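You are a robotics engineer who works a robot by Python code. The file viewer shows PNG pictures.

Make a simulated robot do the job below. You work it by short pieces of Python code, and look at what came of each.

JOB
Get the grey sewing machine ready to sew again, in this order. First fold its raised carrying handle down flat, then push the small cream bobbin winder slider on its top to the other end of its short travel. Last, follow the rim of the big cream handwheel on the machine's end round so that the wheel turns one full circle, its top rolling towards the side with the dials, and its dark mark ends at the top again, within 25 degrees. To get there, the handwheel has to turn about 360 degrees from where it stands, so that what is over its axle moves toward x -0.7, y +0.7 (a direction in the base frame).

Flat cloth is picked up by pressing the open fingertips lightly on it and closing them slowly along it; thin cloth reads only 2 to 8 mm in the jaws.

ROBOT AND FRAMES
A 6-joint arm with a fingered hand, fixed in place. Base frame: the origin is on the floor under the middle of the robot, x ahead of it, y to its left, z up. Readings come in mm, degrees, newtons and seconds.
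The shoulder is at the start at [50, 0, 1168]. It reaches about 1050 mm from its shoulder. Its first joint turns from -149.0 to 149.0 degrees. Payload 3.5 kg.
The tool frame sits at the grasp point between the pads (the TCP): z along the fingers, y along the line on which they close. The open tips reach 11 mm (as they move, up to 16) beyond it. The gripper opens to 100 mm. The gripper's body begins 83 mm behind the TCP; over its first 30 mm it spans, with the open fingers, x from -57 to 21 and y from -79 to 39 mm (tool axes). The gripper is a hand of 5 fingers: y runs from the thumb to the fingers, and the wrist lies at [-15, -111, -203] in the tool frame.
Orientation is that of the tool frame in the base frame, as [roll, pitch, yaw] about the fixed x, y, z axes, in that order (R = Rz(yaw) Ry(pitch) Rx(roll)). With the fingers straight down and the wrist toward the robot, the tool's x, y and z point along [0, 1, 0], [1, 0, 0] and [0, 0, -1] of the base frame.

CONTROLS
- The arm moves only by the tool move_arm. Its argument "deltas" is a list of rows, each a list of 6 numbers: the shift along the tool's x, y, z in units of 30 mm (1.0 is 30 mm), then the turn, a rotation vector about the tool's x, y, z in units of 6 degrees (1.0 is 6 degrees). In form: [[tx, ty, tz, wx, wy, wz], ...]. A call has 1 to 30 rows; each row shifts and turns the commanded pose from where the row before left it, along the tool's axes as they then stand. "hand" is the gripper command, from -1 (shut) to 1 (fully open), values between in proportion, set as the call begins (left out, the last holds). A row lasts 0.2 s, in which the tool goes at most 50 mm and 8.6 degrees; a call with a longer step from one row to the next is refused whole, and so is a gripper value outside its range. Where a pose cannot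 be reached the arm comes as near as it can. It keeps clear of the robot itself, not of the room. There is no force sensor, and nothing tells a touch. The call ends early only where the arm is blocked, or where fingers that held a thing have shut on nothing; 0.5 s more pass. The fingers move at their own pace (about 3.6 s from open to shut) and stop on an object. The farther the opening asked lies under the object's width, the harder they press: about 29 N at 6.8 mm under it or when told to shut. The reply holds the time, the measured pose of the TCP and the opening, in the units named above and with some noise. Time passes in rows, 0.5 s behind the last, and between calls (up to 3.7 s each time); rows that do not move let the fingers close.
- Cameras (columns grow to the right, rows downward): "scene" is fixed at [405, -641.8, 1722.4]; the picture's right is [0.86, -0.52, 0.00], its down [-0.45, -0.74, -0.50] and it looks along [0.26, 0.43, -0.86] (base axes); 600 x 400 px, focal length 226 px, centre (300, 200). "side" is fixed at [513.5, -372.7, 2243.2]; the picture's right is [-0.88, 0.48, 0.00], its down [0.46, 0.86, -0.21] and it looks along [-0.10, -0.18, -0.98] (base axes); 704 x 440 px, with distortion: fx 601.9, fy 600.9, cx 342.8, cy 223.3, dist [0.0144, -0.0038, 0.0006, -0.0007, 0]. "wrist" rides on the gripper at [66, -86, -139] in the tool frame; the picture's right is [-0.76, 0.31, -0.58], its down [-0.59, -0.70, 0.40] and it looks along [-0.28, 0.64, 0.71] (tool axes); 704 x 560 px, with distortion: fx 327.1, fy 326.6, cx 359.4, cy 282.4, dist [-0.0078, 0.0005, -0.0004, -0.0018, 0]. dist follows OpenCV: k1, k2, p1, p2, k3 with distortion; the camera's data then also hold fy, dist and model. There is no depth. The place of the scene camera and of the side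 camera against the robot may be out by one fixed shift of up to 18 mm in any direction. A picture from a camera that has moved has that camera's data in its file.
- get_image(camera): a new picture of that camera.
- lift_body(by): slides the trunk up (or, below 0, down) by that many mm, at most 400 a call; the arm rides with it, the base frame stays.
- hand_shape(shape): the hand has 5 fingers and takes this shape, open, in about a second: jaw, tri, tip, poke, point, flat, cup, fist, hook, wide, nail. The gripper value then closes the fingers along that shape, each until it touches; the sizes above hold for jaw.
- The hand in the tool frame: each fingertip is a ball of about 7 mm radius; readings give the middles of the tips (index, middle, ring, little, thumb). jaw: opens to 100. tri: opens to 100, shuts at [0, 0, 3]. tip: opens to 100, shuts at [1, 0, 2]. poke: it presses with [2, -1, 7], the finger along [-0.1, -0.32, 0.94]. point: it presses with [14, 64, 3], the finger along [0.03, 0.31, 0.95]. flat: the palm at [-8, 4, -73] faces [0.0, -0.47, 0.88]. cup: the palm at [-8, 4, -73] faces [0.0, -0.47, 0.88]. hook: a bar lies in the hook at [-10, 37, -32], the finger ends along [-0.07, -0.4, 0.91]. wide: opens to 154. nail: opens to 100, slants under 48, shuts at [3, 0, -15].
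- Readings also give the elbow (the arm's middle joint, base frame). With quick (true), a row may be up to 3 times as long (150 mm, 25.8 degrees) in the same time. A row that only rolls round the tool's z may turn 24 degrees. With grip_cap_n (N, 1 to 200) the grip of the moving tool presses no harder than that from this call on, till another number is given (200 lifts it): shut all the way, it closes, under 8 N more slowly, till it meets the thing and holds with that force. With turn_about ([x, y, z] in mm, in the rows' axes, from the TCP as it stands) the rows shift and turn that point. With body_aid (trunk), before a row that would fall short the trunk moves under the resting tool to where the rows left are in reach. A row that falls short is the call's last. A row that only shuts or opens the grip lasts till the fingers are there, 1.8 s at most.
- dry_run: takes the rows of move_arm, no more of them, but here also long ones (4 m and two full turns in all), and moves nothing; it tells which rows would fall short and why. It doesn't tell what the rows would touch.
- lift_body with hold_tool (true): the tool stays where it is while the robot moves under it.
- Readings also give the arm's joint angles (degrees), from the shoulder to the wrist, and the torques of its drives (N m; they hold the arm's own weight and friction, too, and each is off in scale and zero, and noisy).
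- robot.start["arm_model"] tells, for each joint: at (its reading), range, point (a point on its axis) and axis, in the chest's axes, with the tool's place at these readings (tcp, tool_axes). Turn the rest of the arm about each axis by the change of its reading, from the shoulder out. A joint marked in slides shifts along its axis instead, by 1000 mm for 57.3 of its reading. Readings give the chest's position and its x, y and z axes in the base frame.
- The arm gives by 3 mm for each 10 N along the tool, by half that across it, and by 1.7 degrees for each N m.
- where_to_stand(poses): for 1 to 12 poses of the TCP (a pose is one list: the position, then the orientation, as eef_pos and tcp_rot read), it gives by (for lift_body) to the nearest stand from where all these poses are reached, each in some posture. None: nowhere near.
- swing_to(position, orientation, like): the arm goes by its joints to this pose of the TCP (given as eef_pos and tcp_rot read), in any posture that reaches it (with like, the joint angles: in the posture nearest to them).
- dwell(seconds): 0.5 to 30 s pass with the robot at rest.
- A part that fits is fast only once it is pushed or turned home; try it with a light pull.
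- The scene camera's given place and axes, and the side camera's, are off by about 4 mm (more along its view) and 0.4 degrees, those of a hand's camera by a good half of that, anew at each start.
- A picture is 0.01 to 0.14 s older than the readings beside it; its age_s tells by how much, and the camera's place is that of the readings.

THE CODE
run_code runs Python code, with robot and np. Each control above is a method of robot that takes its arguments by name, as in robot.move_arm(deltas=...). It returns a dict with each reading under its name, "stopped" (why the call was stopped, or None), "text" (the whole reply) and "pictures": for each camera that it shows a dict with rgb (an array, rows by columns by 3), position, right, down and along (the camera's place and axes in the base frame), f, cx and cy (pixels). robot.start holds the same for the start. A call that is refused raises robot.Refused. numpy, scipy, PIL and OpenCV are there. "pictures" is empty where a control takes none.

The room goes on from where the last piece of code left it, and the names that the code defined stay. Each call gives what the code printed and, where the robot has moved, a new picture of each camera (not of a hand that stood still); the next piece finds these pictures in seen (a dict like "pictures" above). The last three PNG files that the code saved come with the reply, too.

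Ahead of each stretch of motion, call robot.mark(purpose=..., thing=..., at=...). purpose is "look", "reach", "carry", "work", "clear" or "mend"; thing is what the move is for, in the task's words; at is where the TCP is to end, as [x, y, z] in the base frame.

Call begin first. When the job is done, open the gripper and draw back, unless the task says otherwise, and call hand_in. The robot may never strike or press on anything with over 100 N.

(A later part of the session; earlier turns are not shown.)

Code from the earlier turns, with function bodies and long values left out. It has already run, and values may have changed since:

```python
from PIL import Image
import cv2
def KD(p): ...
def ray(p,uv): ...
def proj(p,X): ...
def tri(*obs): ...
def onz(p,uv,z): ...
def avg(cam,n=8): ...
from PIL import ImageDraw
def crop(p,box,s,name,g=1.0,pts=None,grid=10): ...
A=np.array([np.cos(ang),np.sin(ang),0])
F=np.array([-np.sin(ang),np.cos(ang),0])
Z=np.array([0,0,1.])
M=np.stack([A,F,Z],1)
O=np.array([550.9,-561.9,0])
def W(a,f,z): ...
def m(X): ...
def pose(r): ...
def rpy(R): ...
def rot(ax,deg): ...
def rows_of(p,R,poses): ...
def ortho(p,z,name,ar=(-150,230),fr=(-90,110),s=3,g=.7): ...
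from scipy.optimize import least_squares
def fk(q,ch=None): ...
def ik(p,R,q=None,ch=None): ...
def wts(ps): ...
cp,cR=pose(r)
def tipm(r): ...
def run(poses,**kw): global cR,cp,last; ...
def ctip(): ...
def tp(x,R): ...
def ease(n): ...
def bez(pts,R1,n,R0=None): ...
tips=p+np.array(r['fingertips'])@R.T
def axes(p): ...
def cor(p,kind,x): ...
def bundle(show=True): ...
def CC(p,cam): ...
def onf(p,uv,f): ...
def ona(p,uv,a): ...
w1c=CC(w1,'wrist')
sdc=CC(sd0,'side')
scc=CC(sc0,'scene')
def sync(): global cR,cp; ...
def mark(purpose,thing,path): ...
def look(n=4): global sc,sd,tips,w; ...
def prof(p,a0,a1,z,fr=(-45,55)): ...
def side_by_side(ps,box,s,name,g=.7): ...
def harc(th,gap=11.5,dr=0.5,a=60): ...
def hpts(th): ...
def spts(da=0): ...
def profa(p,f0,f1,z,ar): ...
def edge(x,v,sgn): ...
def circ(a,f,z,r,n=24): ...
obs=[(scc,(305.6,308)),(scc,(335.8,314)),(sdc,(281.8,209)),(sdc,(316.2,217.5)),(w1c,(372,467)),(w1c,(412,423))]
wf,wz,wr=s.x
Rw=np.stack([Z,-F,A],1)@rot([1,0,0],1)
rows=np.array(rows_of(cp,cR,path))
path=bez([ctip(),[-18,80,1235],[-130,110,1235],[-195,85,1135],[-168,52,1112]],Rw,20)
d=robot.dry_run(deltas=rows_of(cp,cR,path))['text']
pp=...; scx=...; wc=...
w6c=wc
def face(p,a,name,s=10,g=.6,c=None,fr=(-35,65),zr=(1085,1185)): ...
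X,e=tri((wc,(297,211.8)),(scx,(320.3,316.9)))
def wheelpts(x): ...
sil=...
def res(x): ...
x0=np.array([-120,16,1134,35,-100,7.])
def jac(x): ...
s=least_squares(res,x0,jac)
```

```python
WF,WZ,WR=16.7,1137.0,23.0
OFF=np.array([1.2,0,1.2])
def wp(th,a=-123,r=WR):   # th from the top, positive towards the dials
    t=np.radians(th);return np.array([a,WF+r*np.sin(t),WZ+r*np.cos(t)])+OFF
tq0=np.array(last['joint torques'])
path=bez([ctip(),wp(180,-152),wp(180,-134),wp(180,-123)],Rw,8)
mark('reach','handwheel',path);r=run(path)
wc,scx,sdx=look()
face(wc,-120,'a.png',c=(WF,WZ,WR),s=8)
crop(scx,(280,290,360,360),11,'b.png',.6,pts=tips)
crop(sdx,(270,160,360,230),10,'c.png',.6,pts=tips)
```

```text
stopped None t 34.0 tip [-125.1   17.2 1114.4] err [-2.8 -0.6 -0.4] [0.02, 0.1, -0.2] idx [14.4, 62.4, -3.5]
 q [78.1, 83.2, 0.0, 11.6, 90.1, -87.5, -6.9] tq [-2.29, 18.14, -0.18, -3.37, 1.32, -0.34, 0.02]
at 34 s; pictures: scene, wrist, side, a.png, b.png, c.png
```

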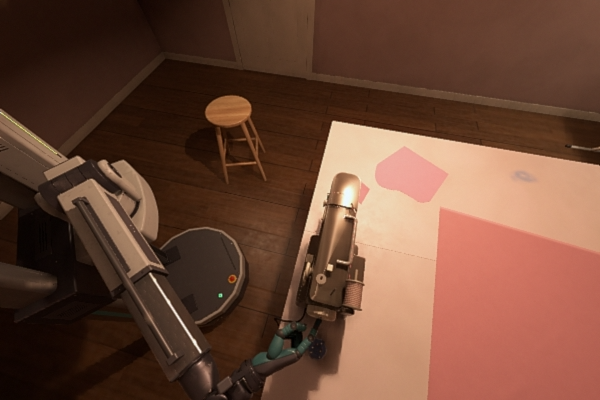

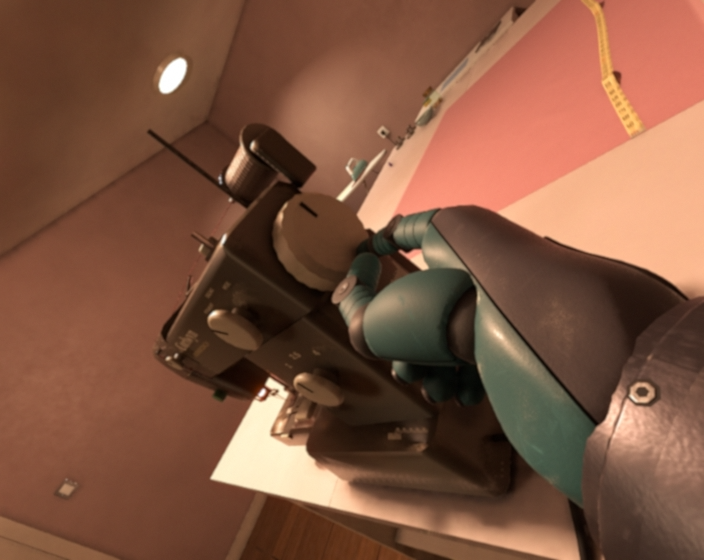

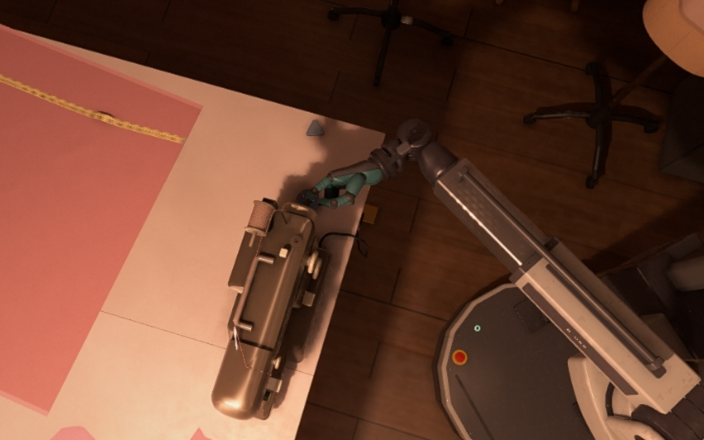

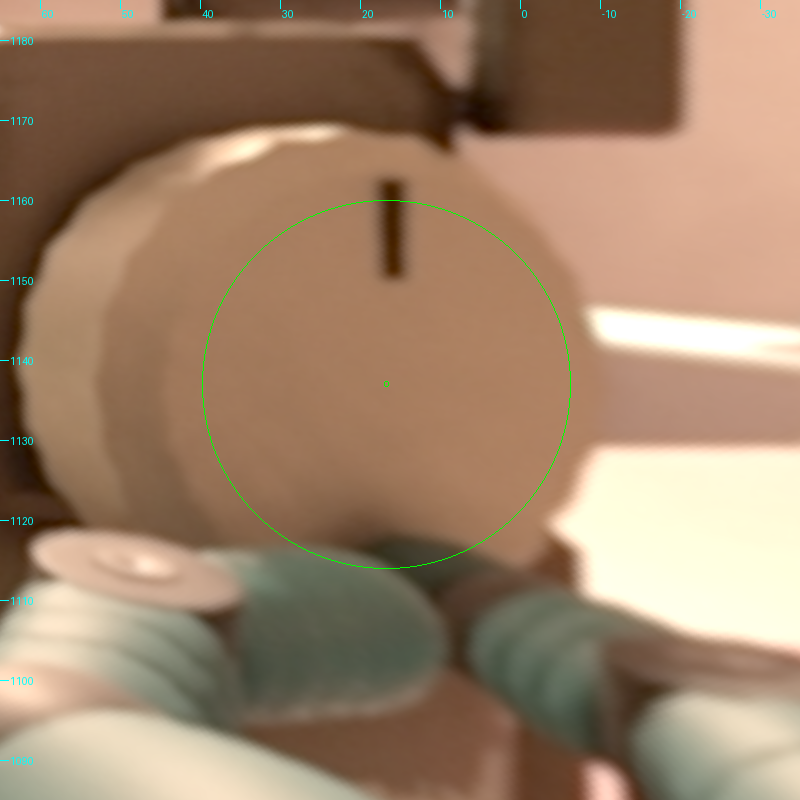

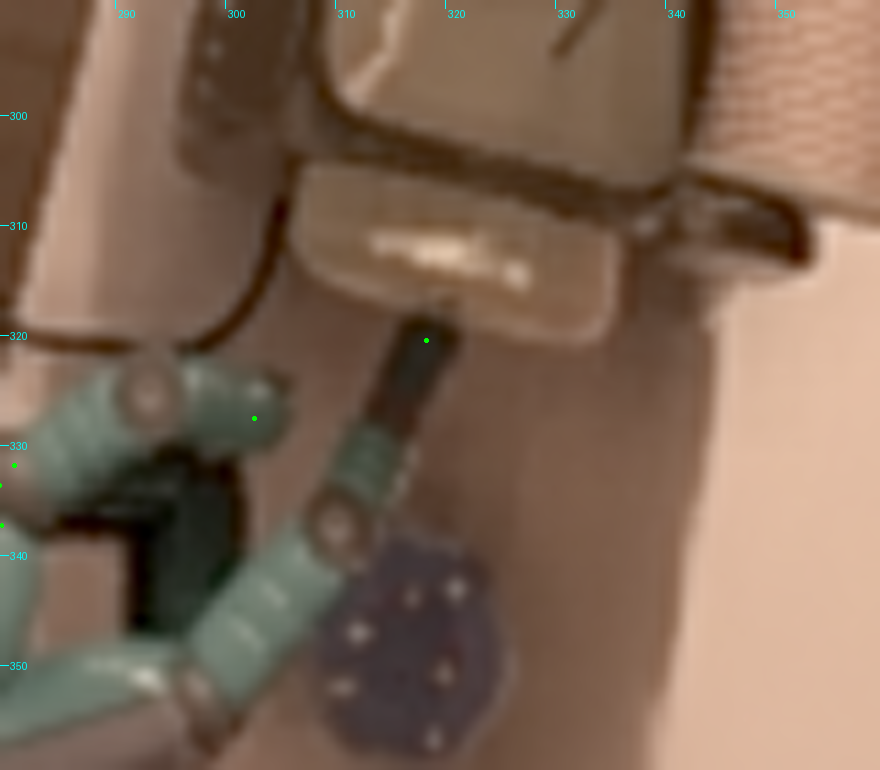

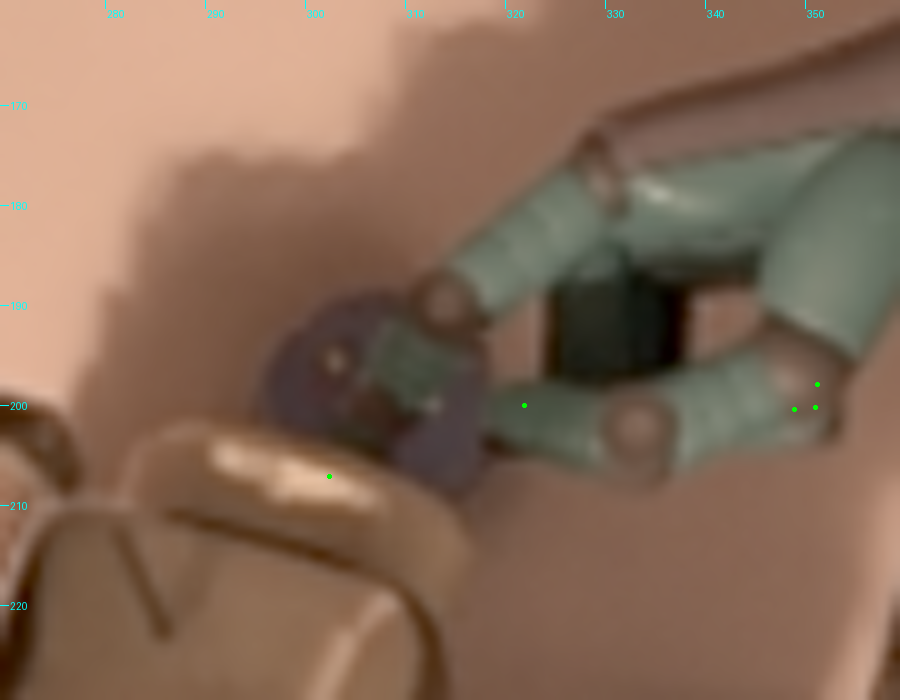

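```python
WF,WZ=16.4,1136.6
def arc(t0,t1,n,a0,a1,r0=WR,r1=WR):
    e=np.arange(1,n+1)/n
    return [tp(wp(t0+(t1-t0)*t,a0+(a1-a0)*min(1,(i+1)/1.),r0+(r1-r0)*t),Rw) for i,t in enumerate(e)]
path=[tp(wp(185,-121),Rw)]+arc(185,270,7,-121,-121)
mark('work','handwheel',path);r=run(path)
wc,scx,sdx=look()
face(wc,-120,'a.png',c=(WF,WZ,WR),s=8)
crop(scx,(280,290,360,360),11,'b.png',.6,pts=tips)
```

```text
stopped None t 36.0 tip [-123.2   -9.6 1136.6] err [-2.9 -1.8 -0.5] [0.14, 0.14, -0.7] idx [14.3, 64.7, -2.9]
 q [76.9, 85.1, 0.0, 12.5, 90.1, -85.9, -4.8] tq [-3.74, 18.44, -0.18, -3.37, 1.54, -0.74, -0.12]
at 36 s; pictures: scene, wrist, side, a.png, b.png
```

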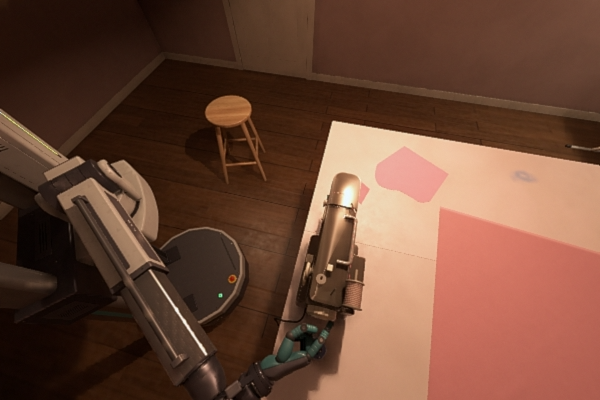

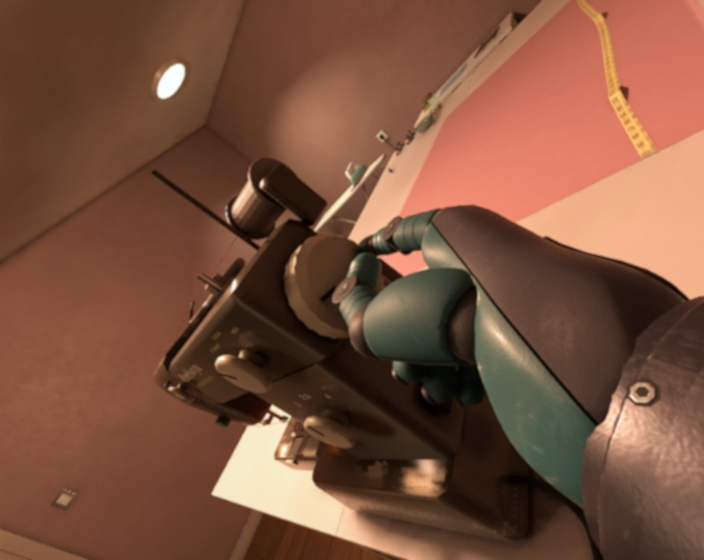

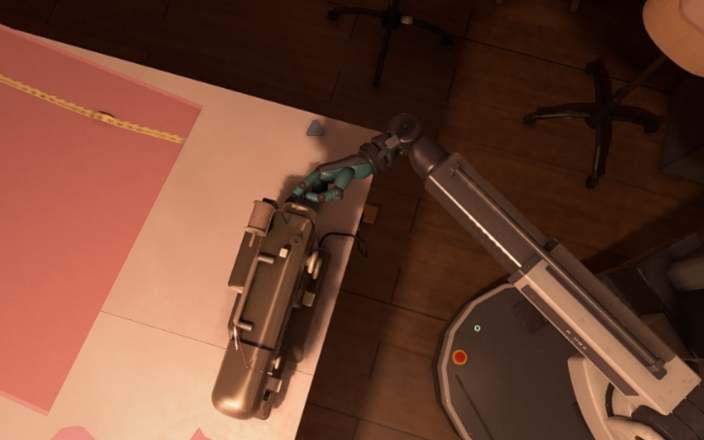

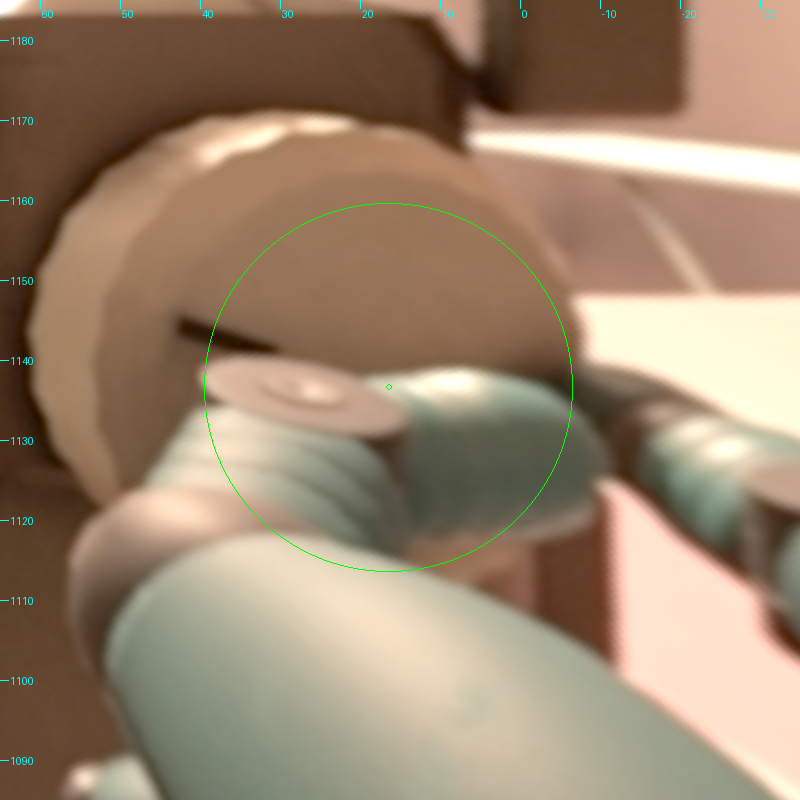

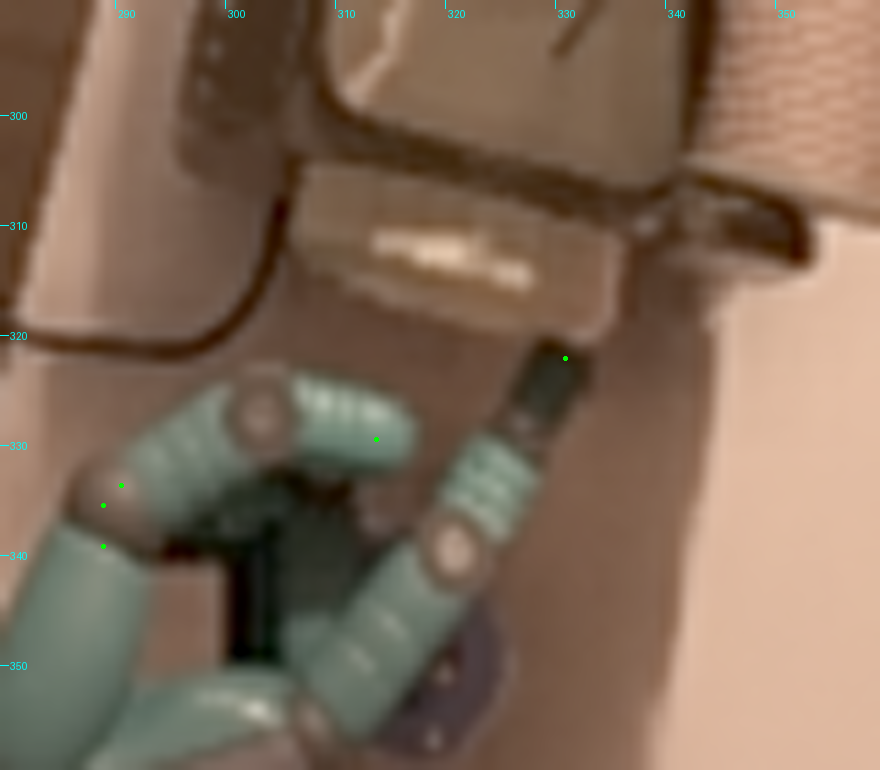

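```python
OFF=np.array([1.2,1.5,1.2])
path=arc(270,560,22,-121,-121)
mark('work','handwheel',path);r=run(path)
wc,scx,sdx=look()
face(wc,-120,'a.png',c=(WF,WZ,WR),s=8)
crop(scx,(280,290,360,360),11,'b.png',.6,pts=tips)
```

```text
stopped None t 40.9 tip [-124.4   12.8 1112.4] err [-4.4  0.8 -1.7] [-0.1, -0.02, -0.6] idx [12.6, 61.6, -2.7]
 q [77.8, 83.2, 0.0, 11.7, 90.3, -86.7, -6.8] tq [-4.73, 18.26, -0.13, -4.5, 1.21, -0.81, -0.02]
at 41 s; pictures: scene, wrist, side, a.png, b.png
```

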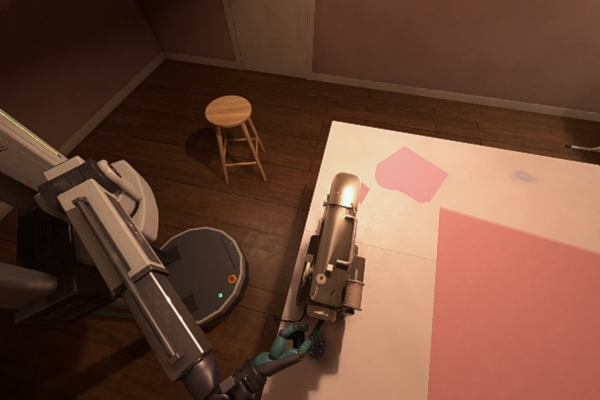

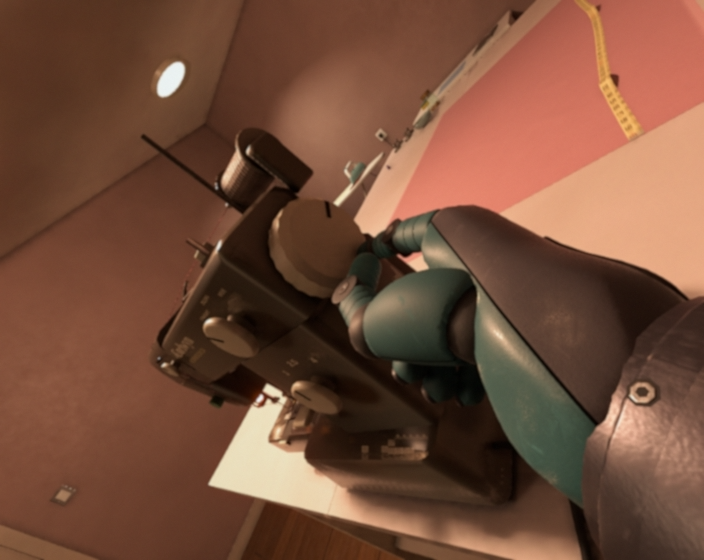

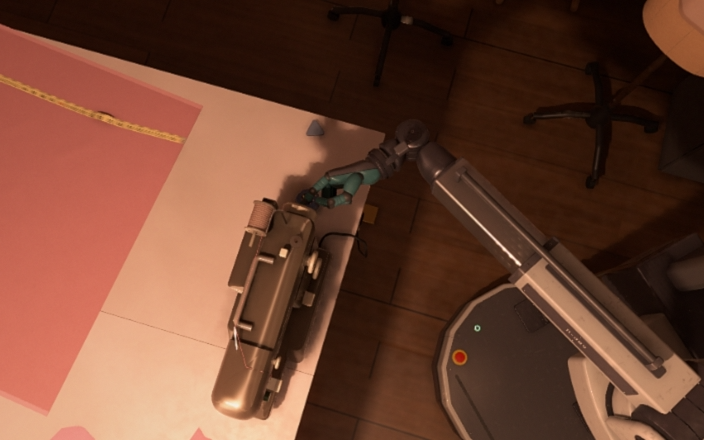

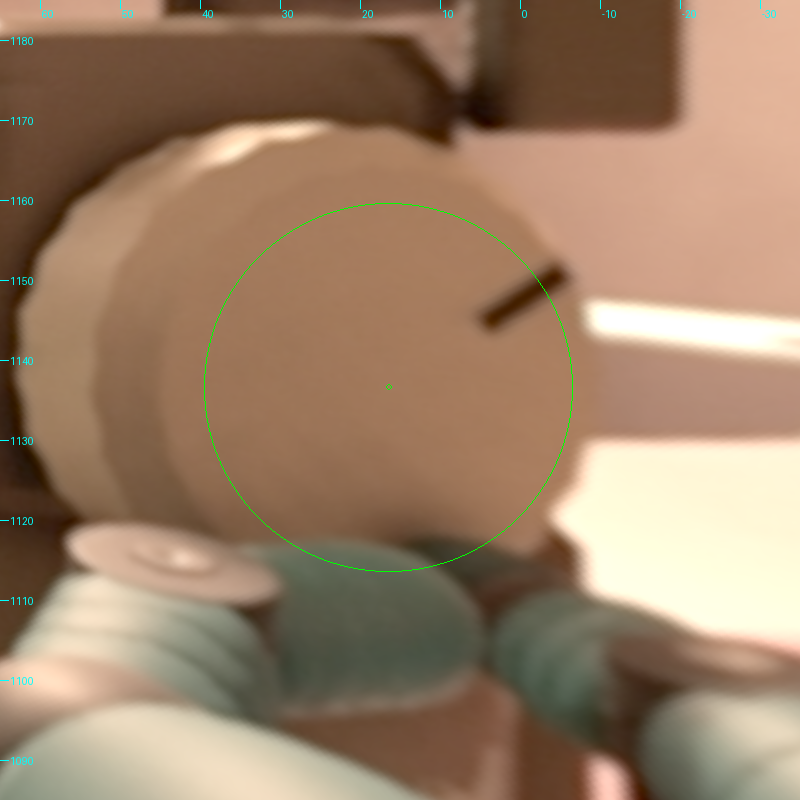

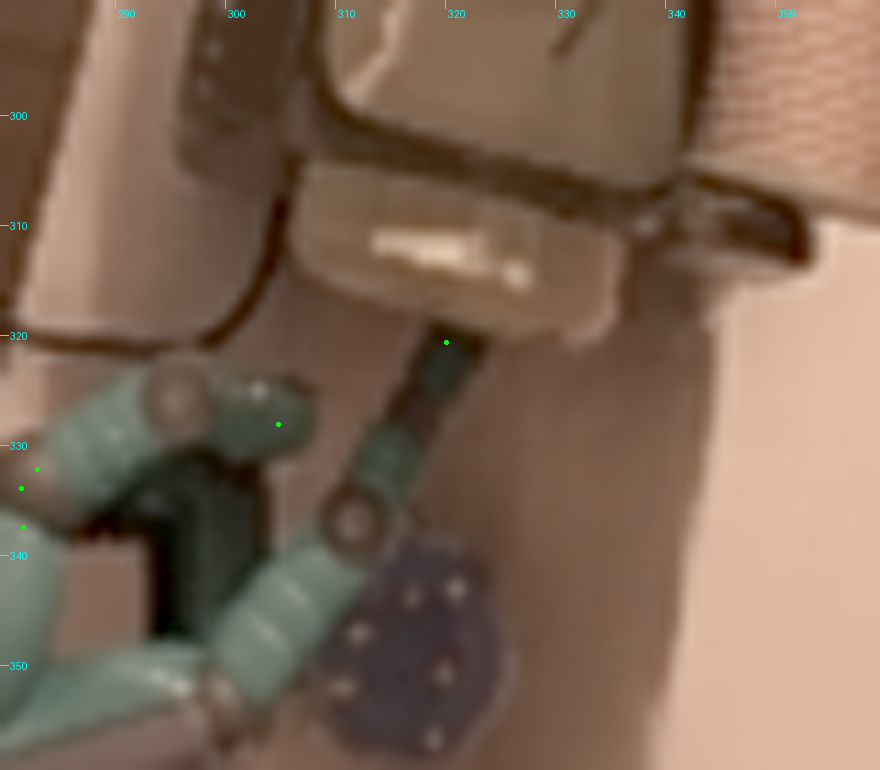

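```python
path=arc(560,630,6,-121,-121)
mark('work','handwheel',path);r=run(path)
wc,scx,sdx=look()
face(wc,-120,'a.png',c=(WF,WZ,WR),s=8)
```

```text
stopped None t 42.6 tip [-124.6   -7.5 1137.4] err [-2.8 -1.7  0.4] [0.3, -0.05, -0.7] idx [14.3, 64.2, -4.4]
 q [77.0, 85.2, 0.0, 12.3, 90.1, -85.8, -4.8] tq [-4.72, 18.41, -0.43, -5.07, 1.42, -1.03, -0.18]
at 43 s; pictures: scene, wrist, side, a.png
```

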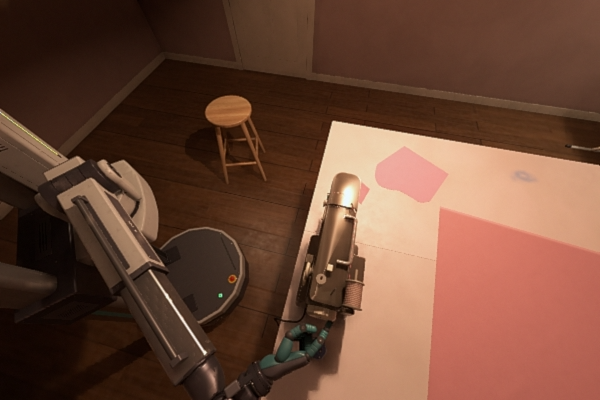

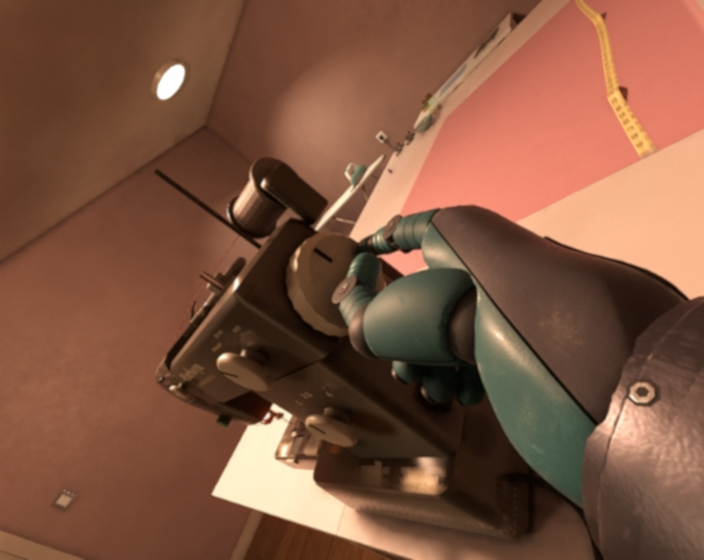

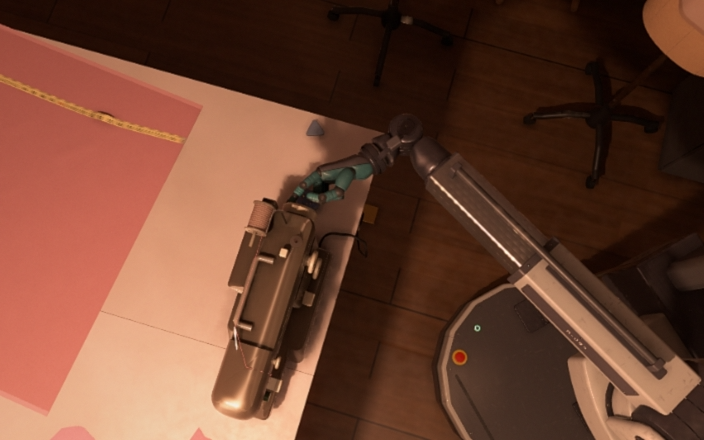

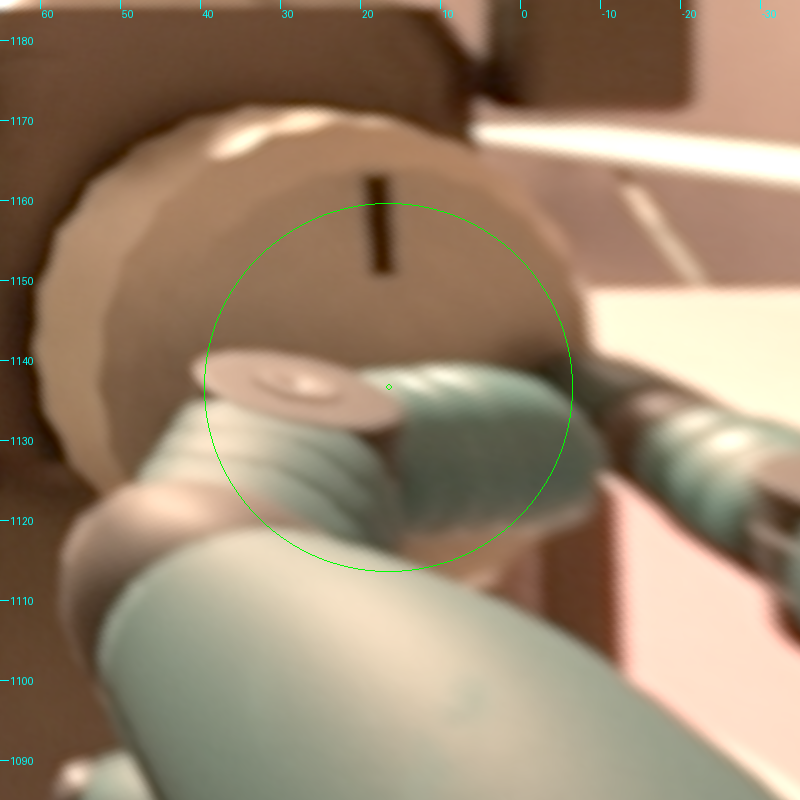

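```python
c=ctip()
path=bez([c,c+[-35,0,0],c+[-80,10,0],[-235,75,1140]],Rw@rot([1,0,0],-10),10)
d=robot.dry_run(deltas=rows_of(cp,cR,path))['text'];print(d)
if d.startswith('every row'):
    mark('clear','handwheel',path);r=run(path)
    last=robot.hand_shape(shape='jaw');print(last['gripper_width'],last['stopped'])
    wc,scx,sdx=look(6)
    face(wc,-120,'a.png',c=(WF,WZ,WR),s=7)
    side_by_side([sdc,sdx],(200,110,350,430),4,'b.png')
    side_by_side([w6c,wc],(150,130,370,420),3,'c.png',.6)
    x2,v2=prof(sdx,-24,-17,1201,(-5,30));print('slider edge',edge(x2,v2,1))
    ff,v=prof(sdx,85,100,1194,(-40,-14));print('handle',np.round(v[::2]).astype(int))
```

```text
every row is in reach
fingertips at the last pose, as now bent (base frame): [[332.0, -679.0, 1140.0], [250.0, -637.0, 1116.0], [245.0, -637.0, 1103.0], [241.0, -642.0, 1093.0], [295.0, -664.0, 1144.0]]
stopped None t 44.9 tip [-235.9   76.2 1140.3] err [-1.  -0.2  1.1] [-0.36, 0.17, -0.0] idx [13.6, 62.2, -3.3]
 q [88.2, 85.1, 0.0, 10.3, 90.2, -87.7, -5.3] tq [-0.77, 16.9, -0.47, -1.51, 1.26, -0.18, -0.02]
97.2 None
slider edge 13.34
handle [162 146 109  74  59  58  60  62  71  91 110 121 126 129 129 124 112  94  71  47  32  30  35  43  49  53]
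at 46 s; pictures: scene, wrist, side, a.png, b.png, c.png
```

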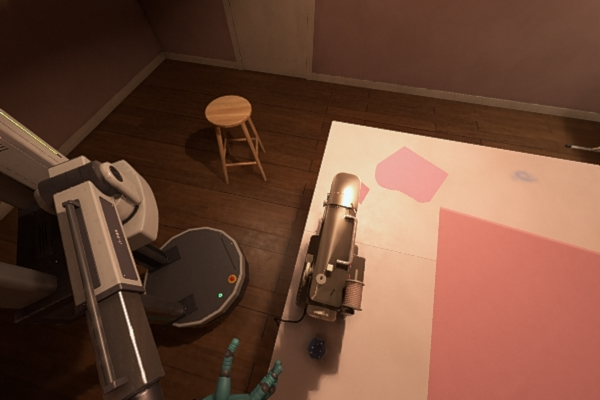

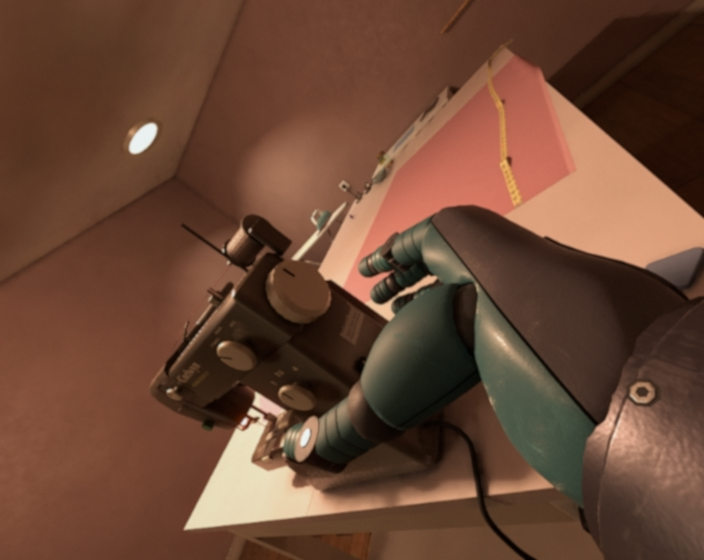

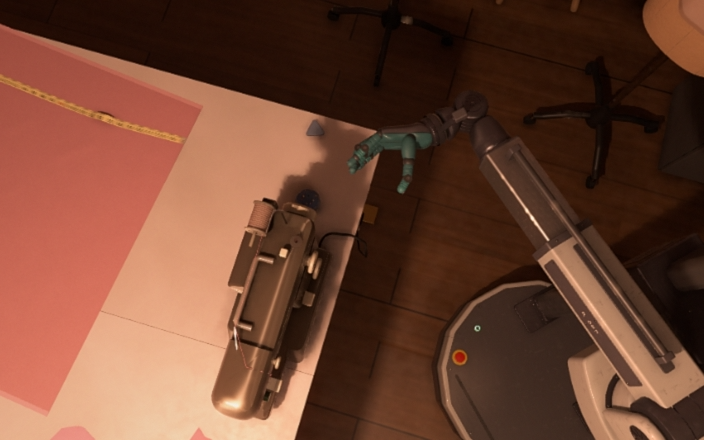

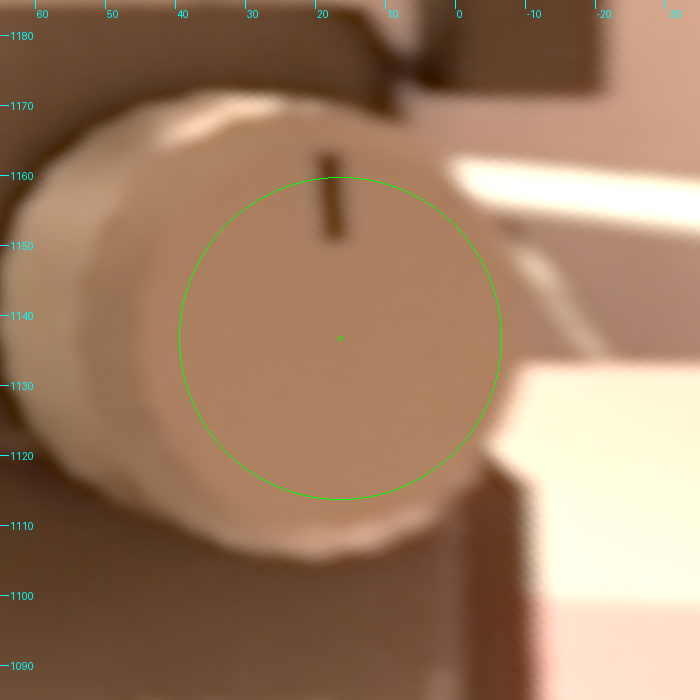

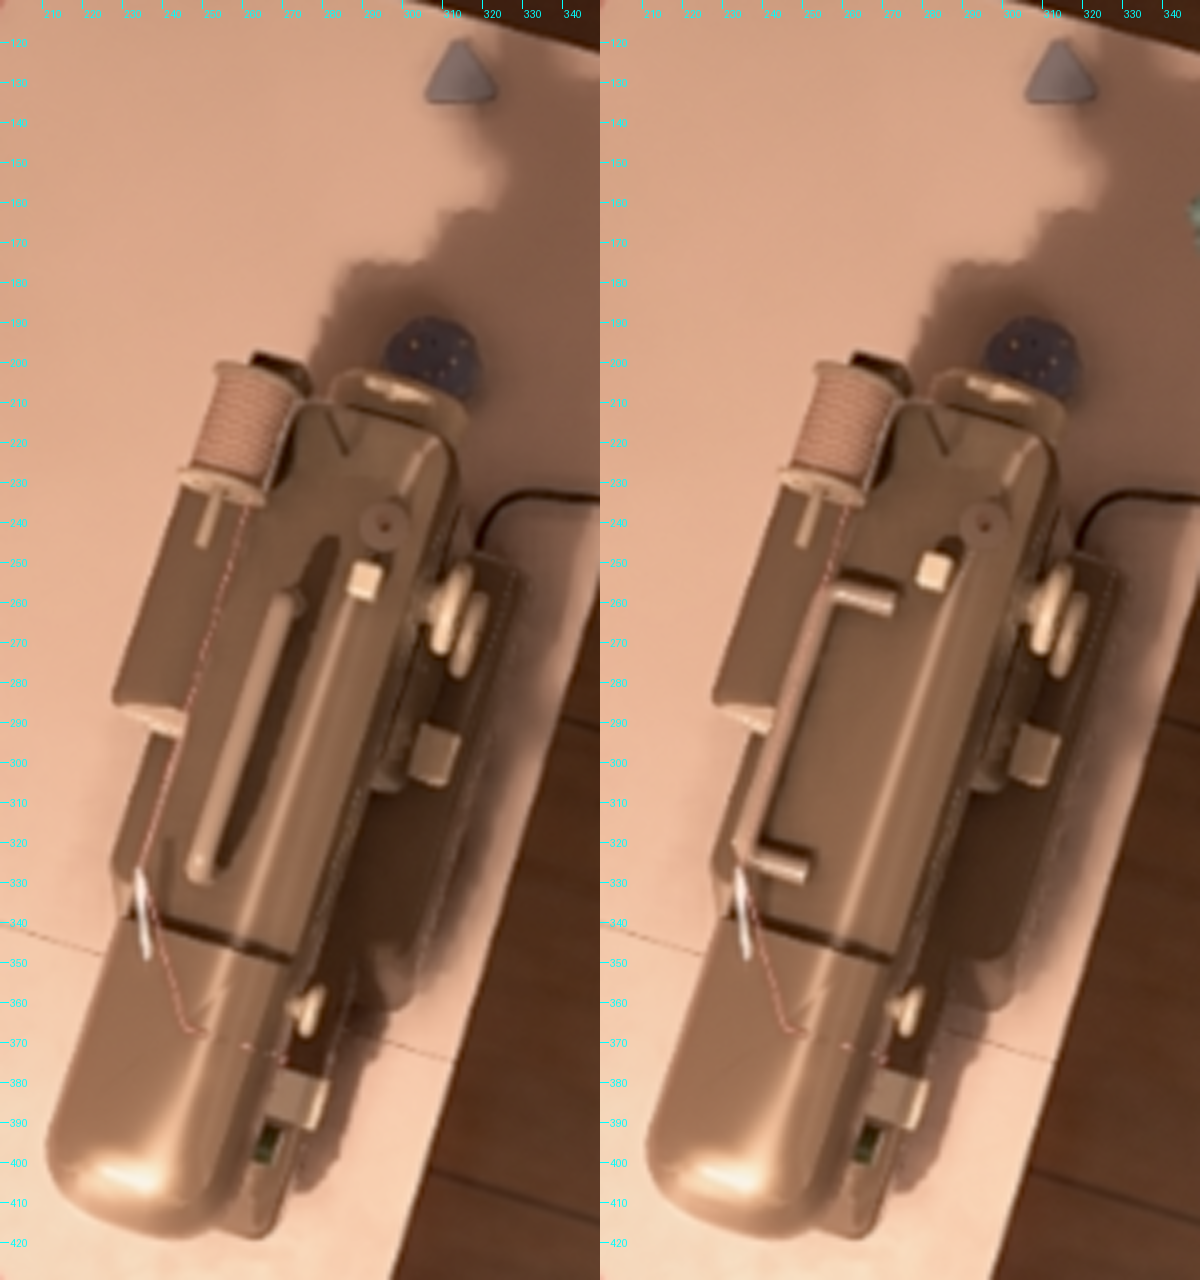

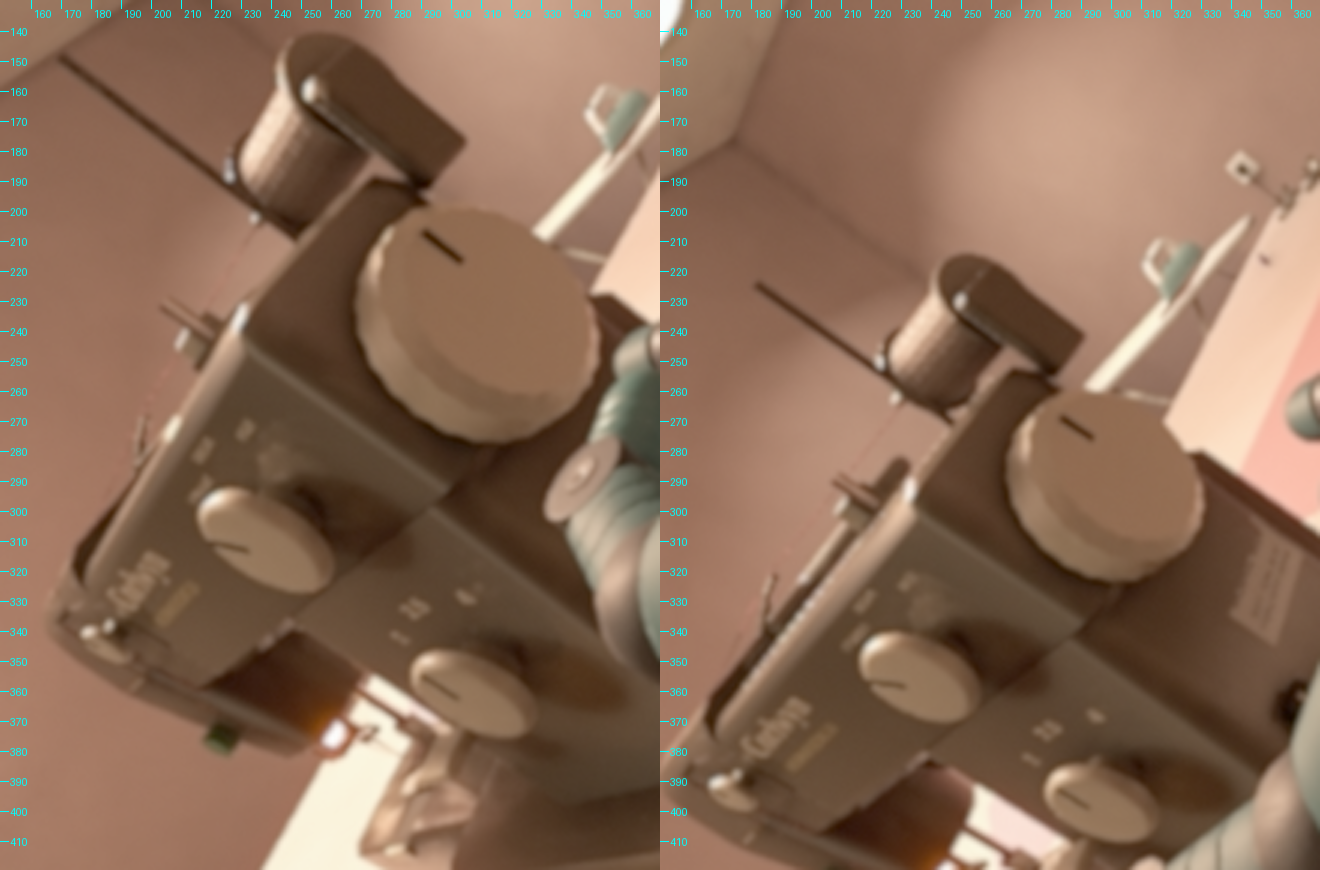

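```python
sdy=CC(avg('side',12),'side');scy=CC(avg('scene',12),'scene')
def half(x,v):
    top=np.median(v[v>0.85*v.max()]);i=np.where(v>(top+55)/2)[0];h=(top+55)/2
    a=np.interp(h,v[i[0]-1:i[0]+1],x[i[0]-1:i[0]+1]);b=np.interp(h,v[i[-1]:i[-1]+2][::-1],x[i[-1]:i[-1]+2][::-1]);return np.round([a,b],2).tolist()
for p0,p1 in ((sdc,sdy),(scc,scy)):
    print(half(*prof(p0,-25,-17,1201,(20,45))),half(*prof(p1,-25,-17,1201,(6,31))), edge(*prof(p1,-24,-17,1201,(-5,30)),1))
    print(np.round(prof(p0,-25,-17,1201,(20,45))[1][::2]).astype(int));print(np.round(prof(p1,-25,-17,1201,(6,31))[1][::2]).astype(int))
```

```text
[26.75, 38.53] [12.69, 24.6] 13.38
[ 49  53  53  50  49  58  87 129 164 180 182 181 181 182 183 186 187 178 143  95  57  43  45  52  55]
[ 57  56  55  51  47  56  86 137 178 190 188 187 186 186 188 190 190 180 148 102  64  46  50  67  83]
[25.62, 38.04] [11.79, 24.16] 11.68
[ 57  53  49  51  68 100 142 180 200 204 198 194 193 195 198 198 190 166 127  91  69  64  63  64  63]
[ 51  48  46  46  61  94 137 177 197 206 203 200 199 199 201 201 192 169 133 105  94  94  90  80  72]
at 46 s; pictures: none, as the robot has not moved
```

Request:
hand_in()

```text
Handed in.
```

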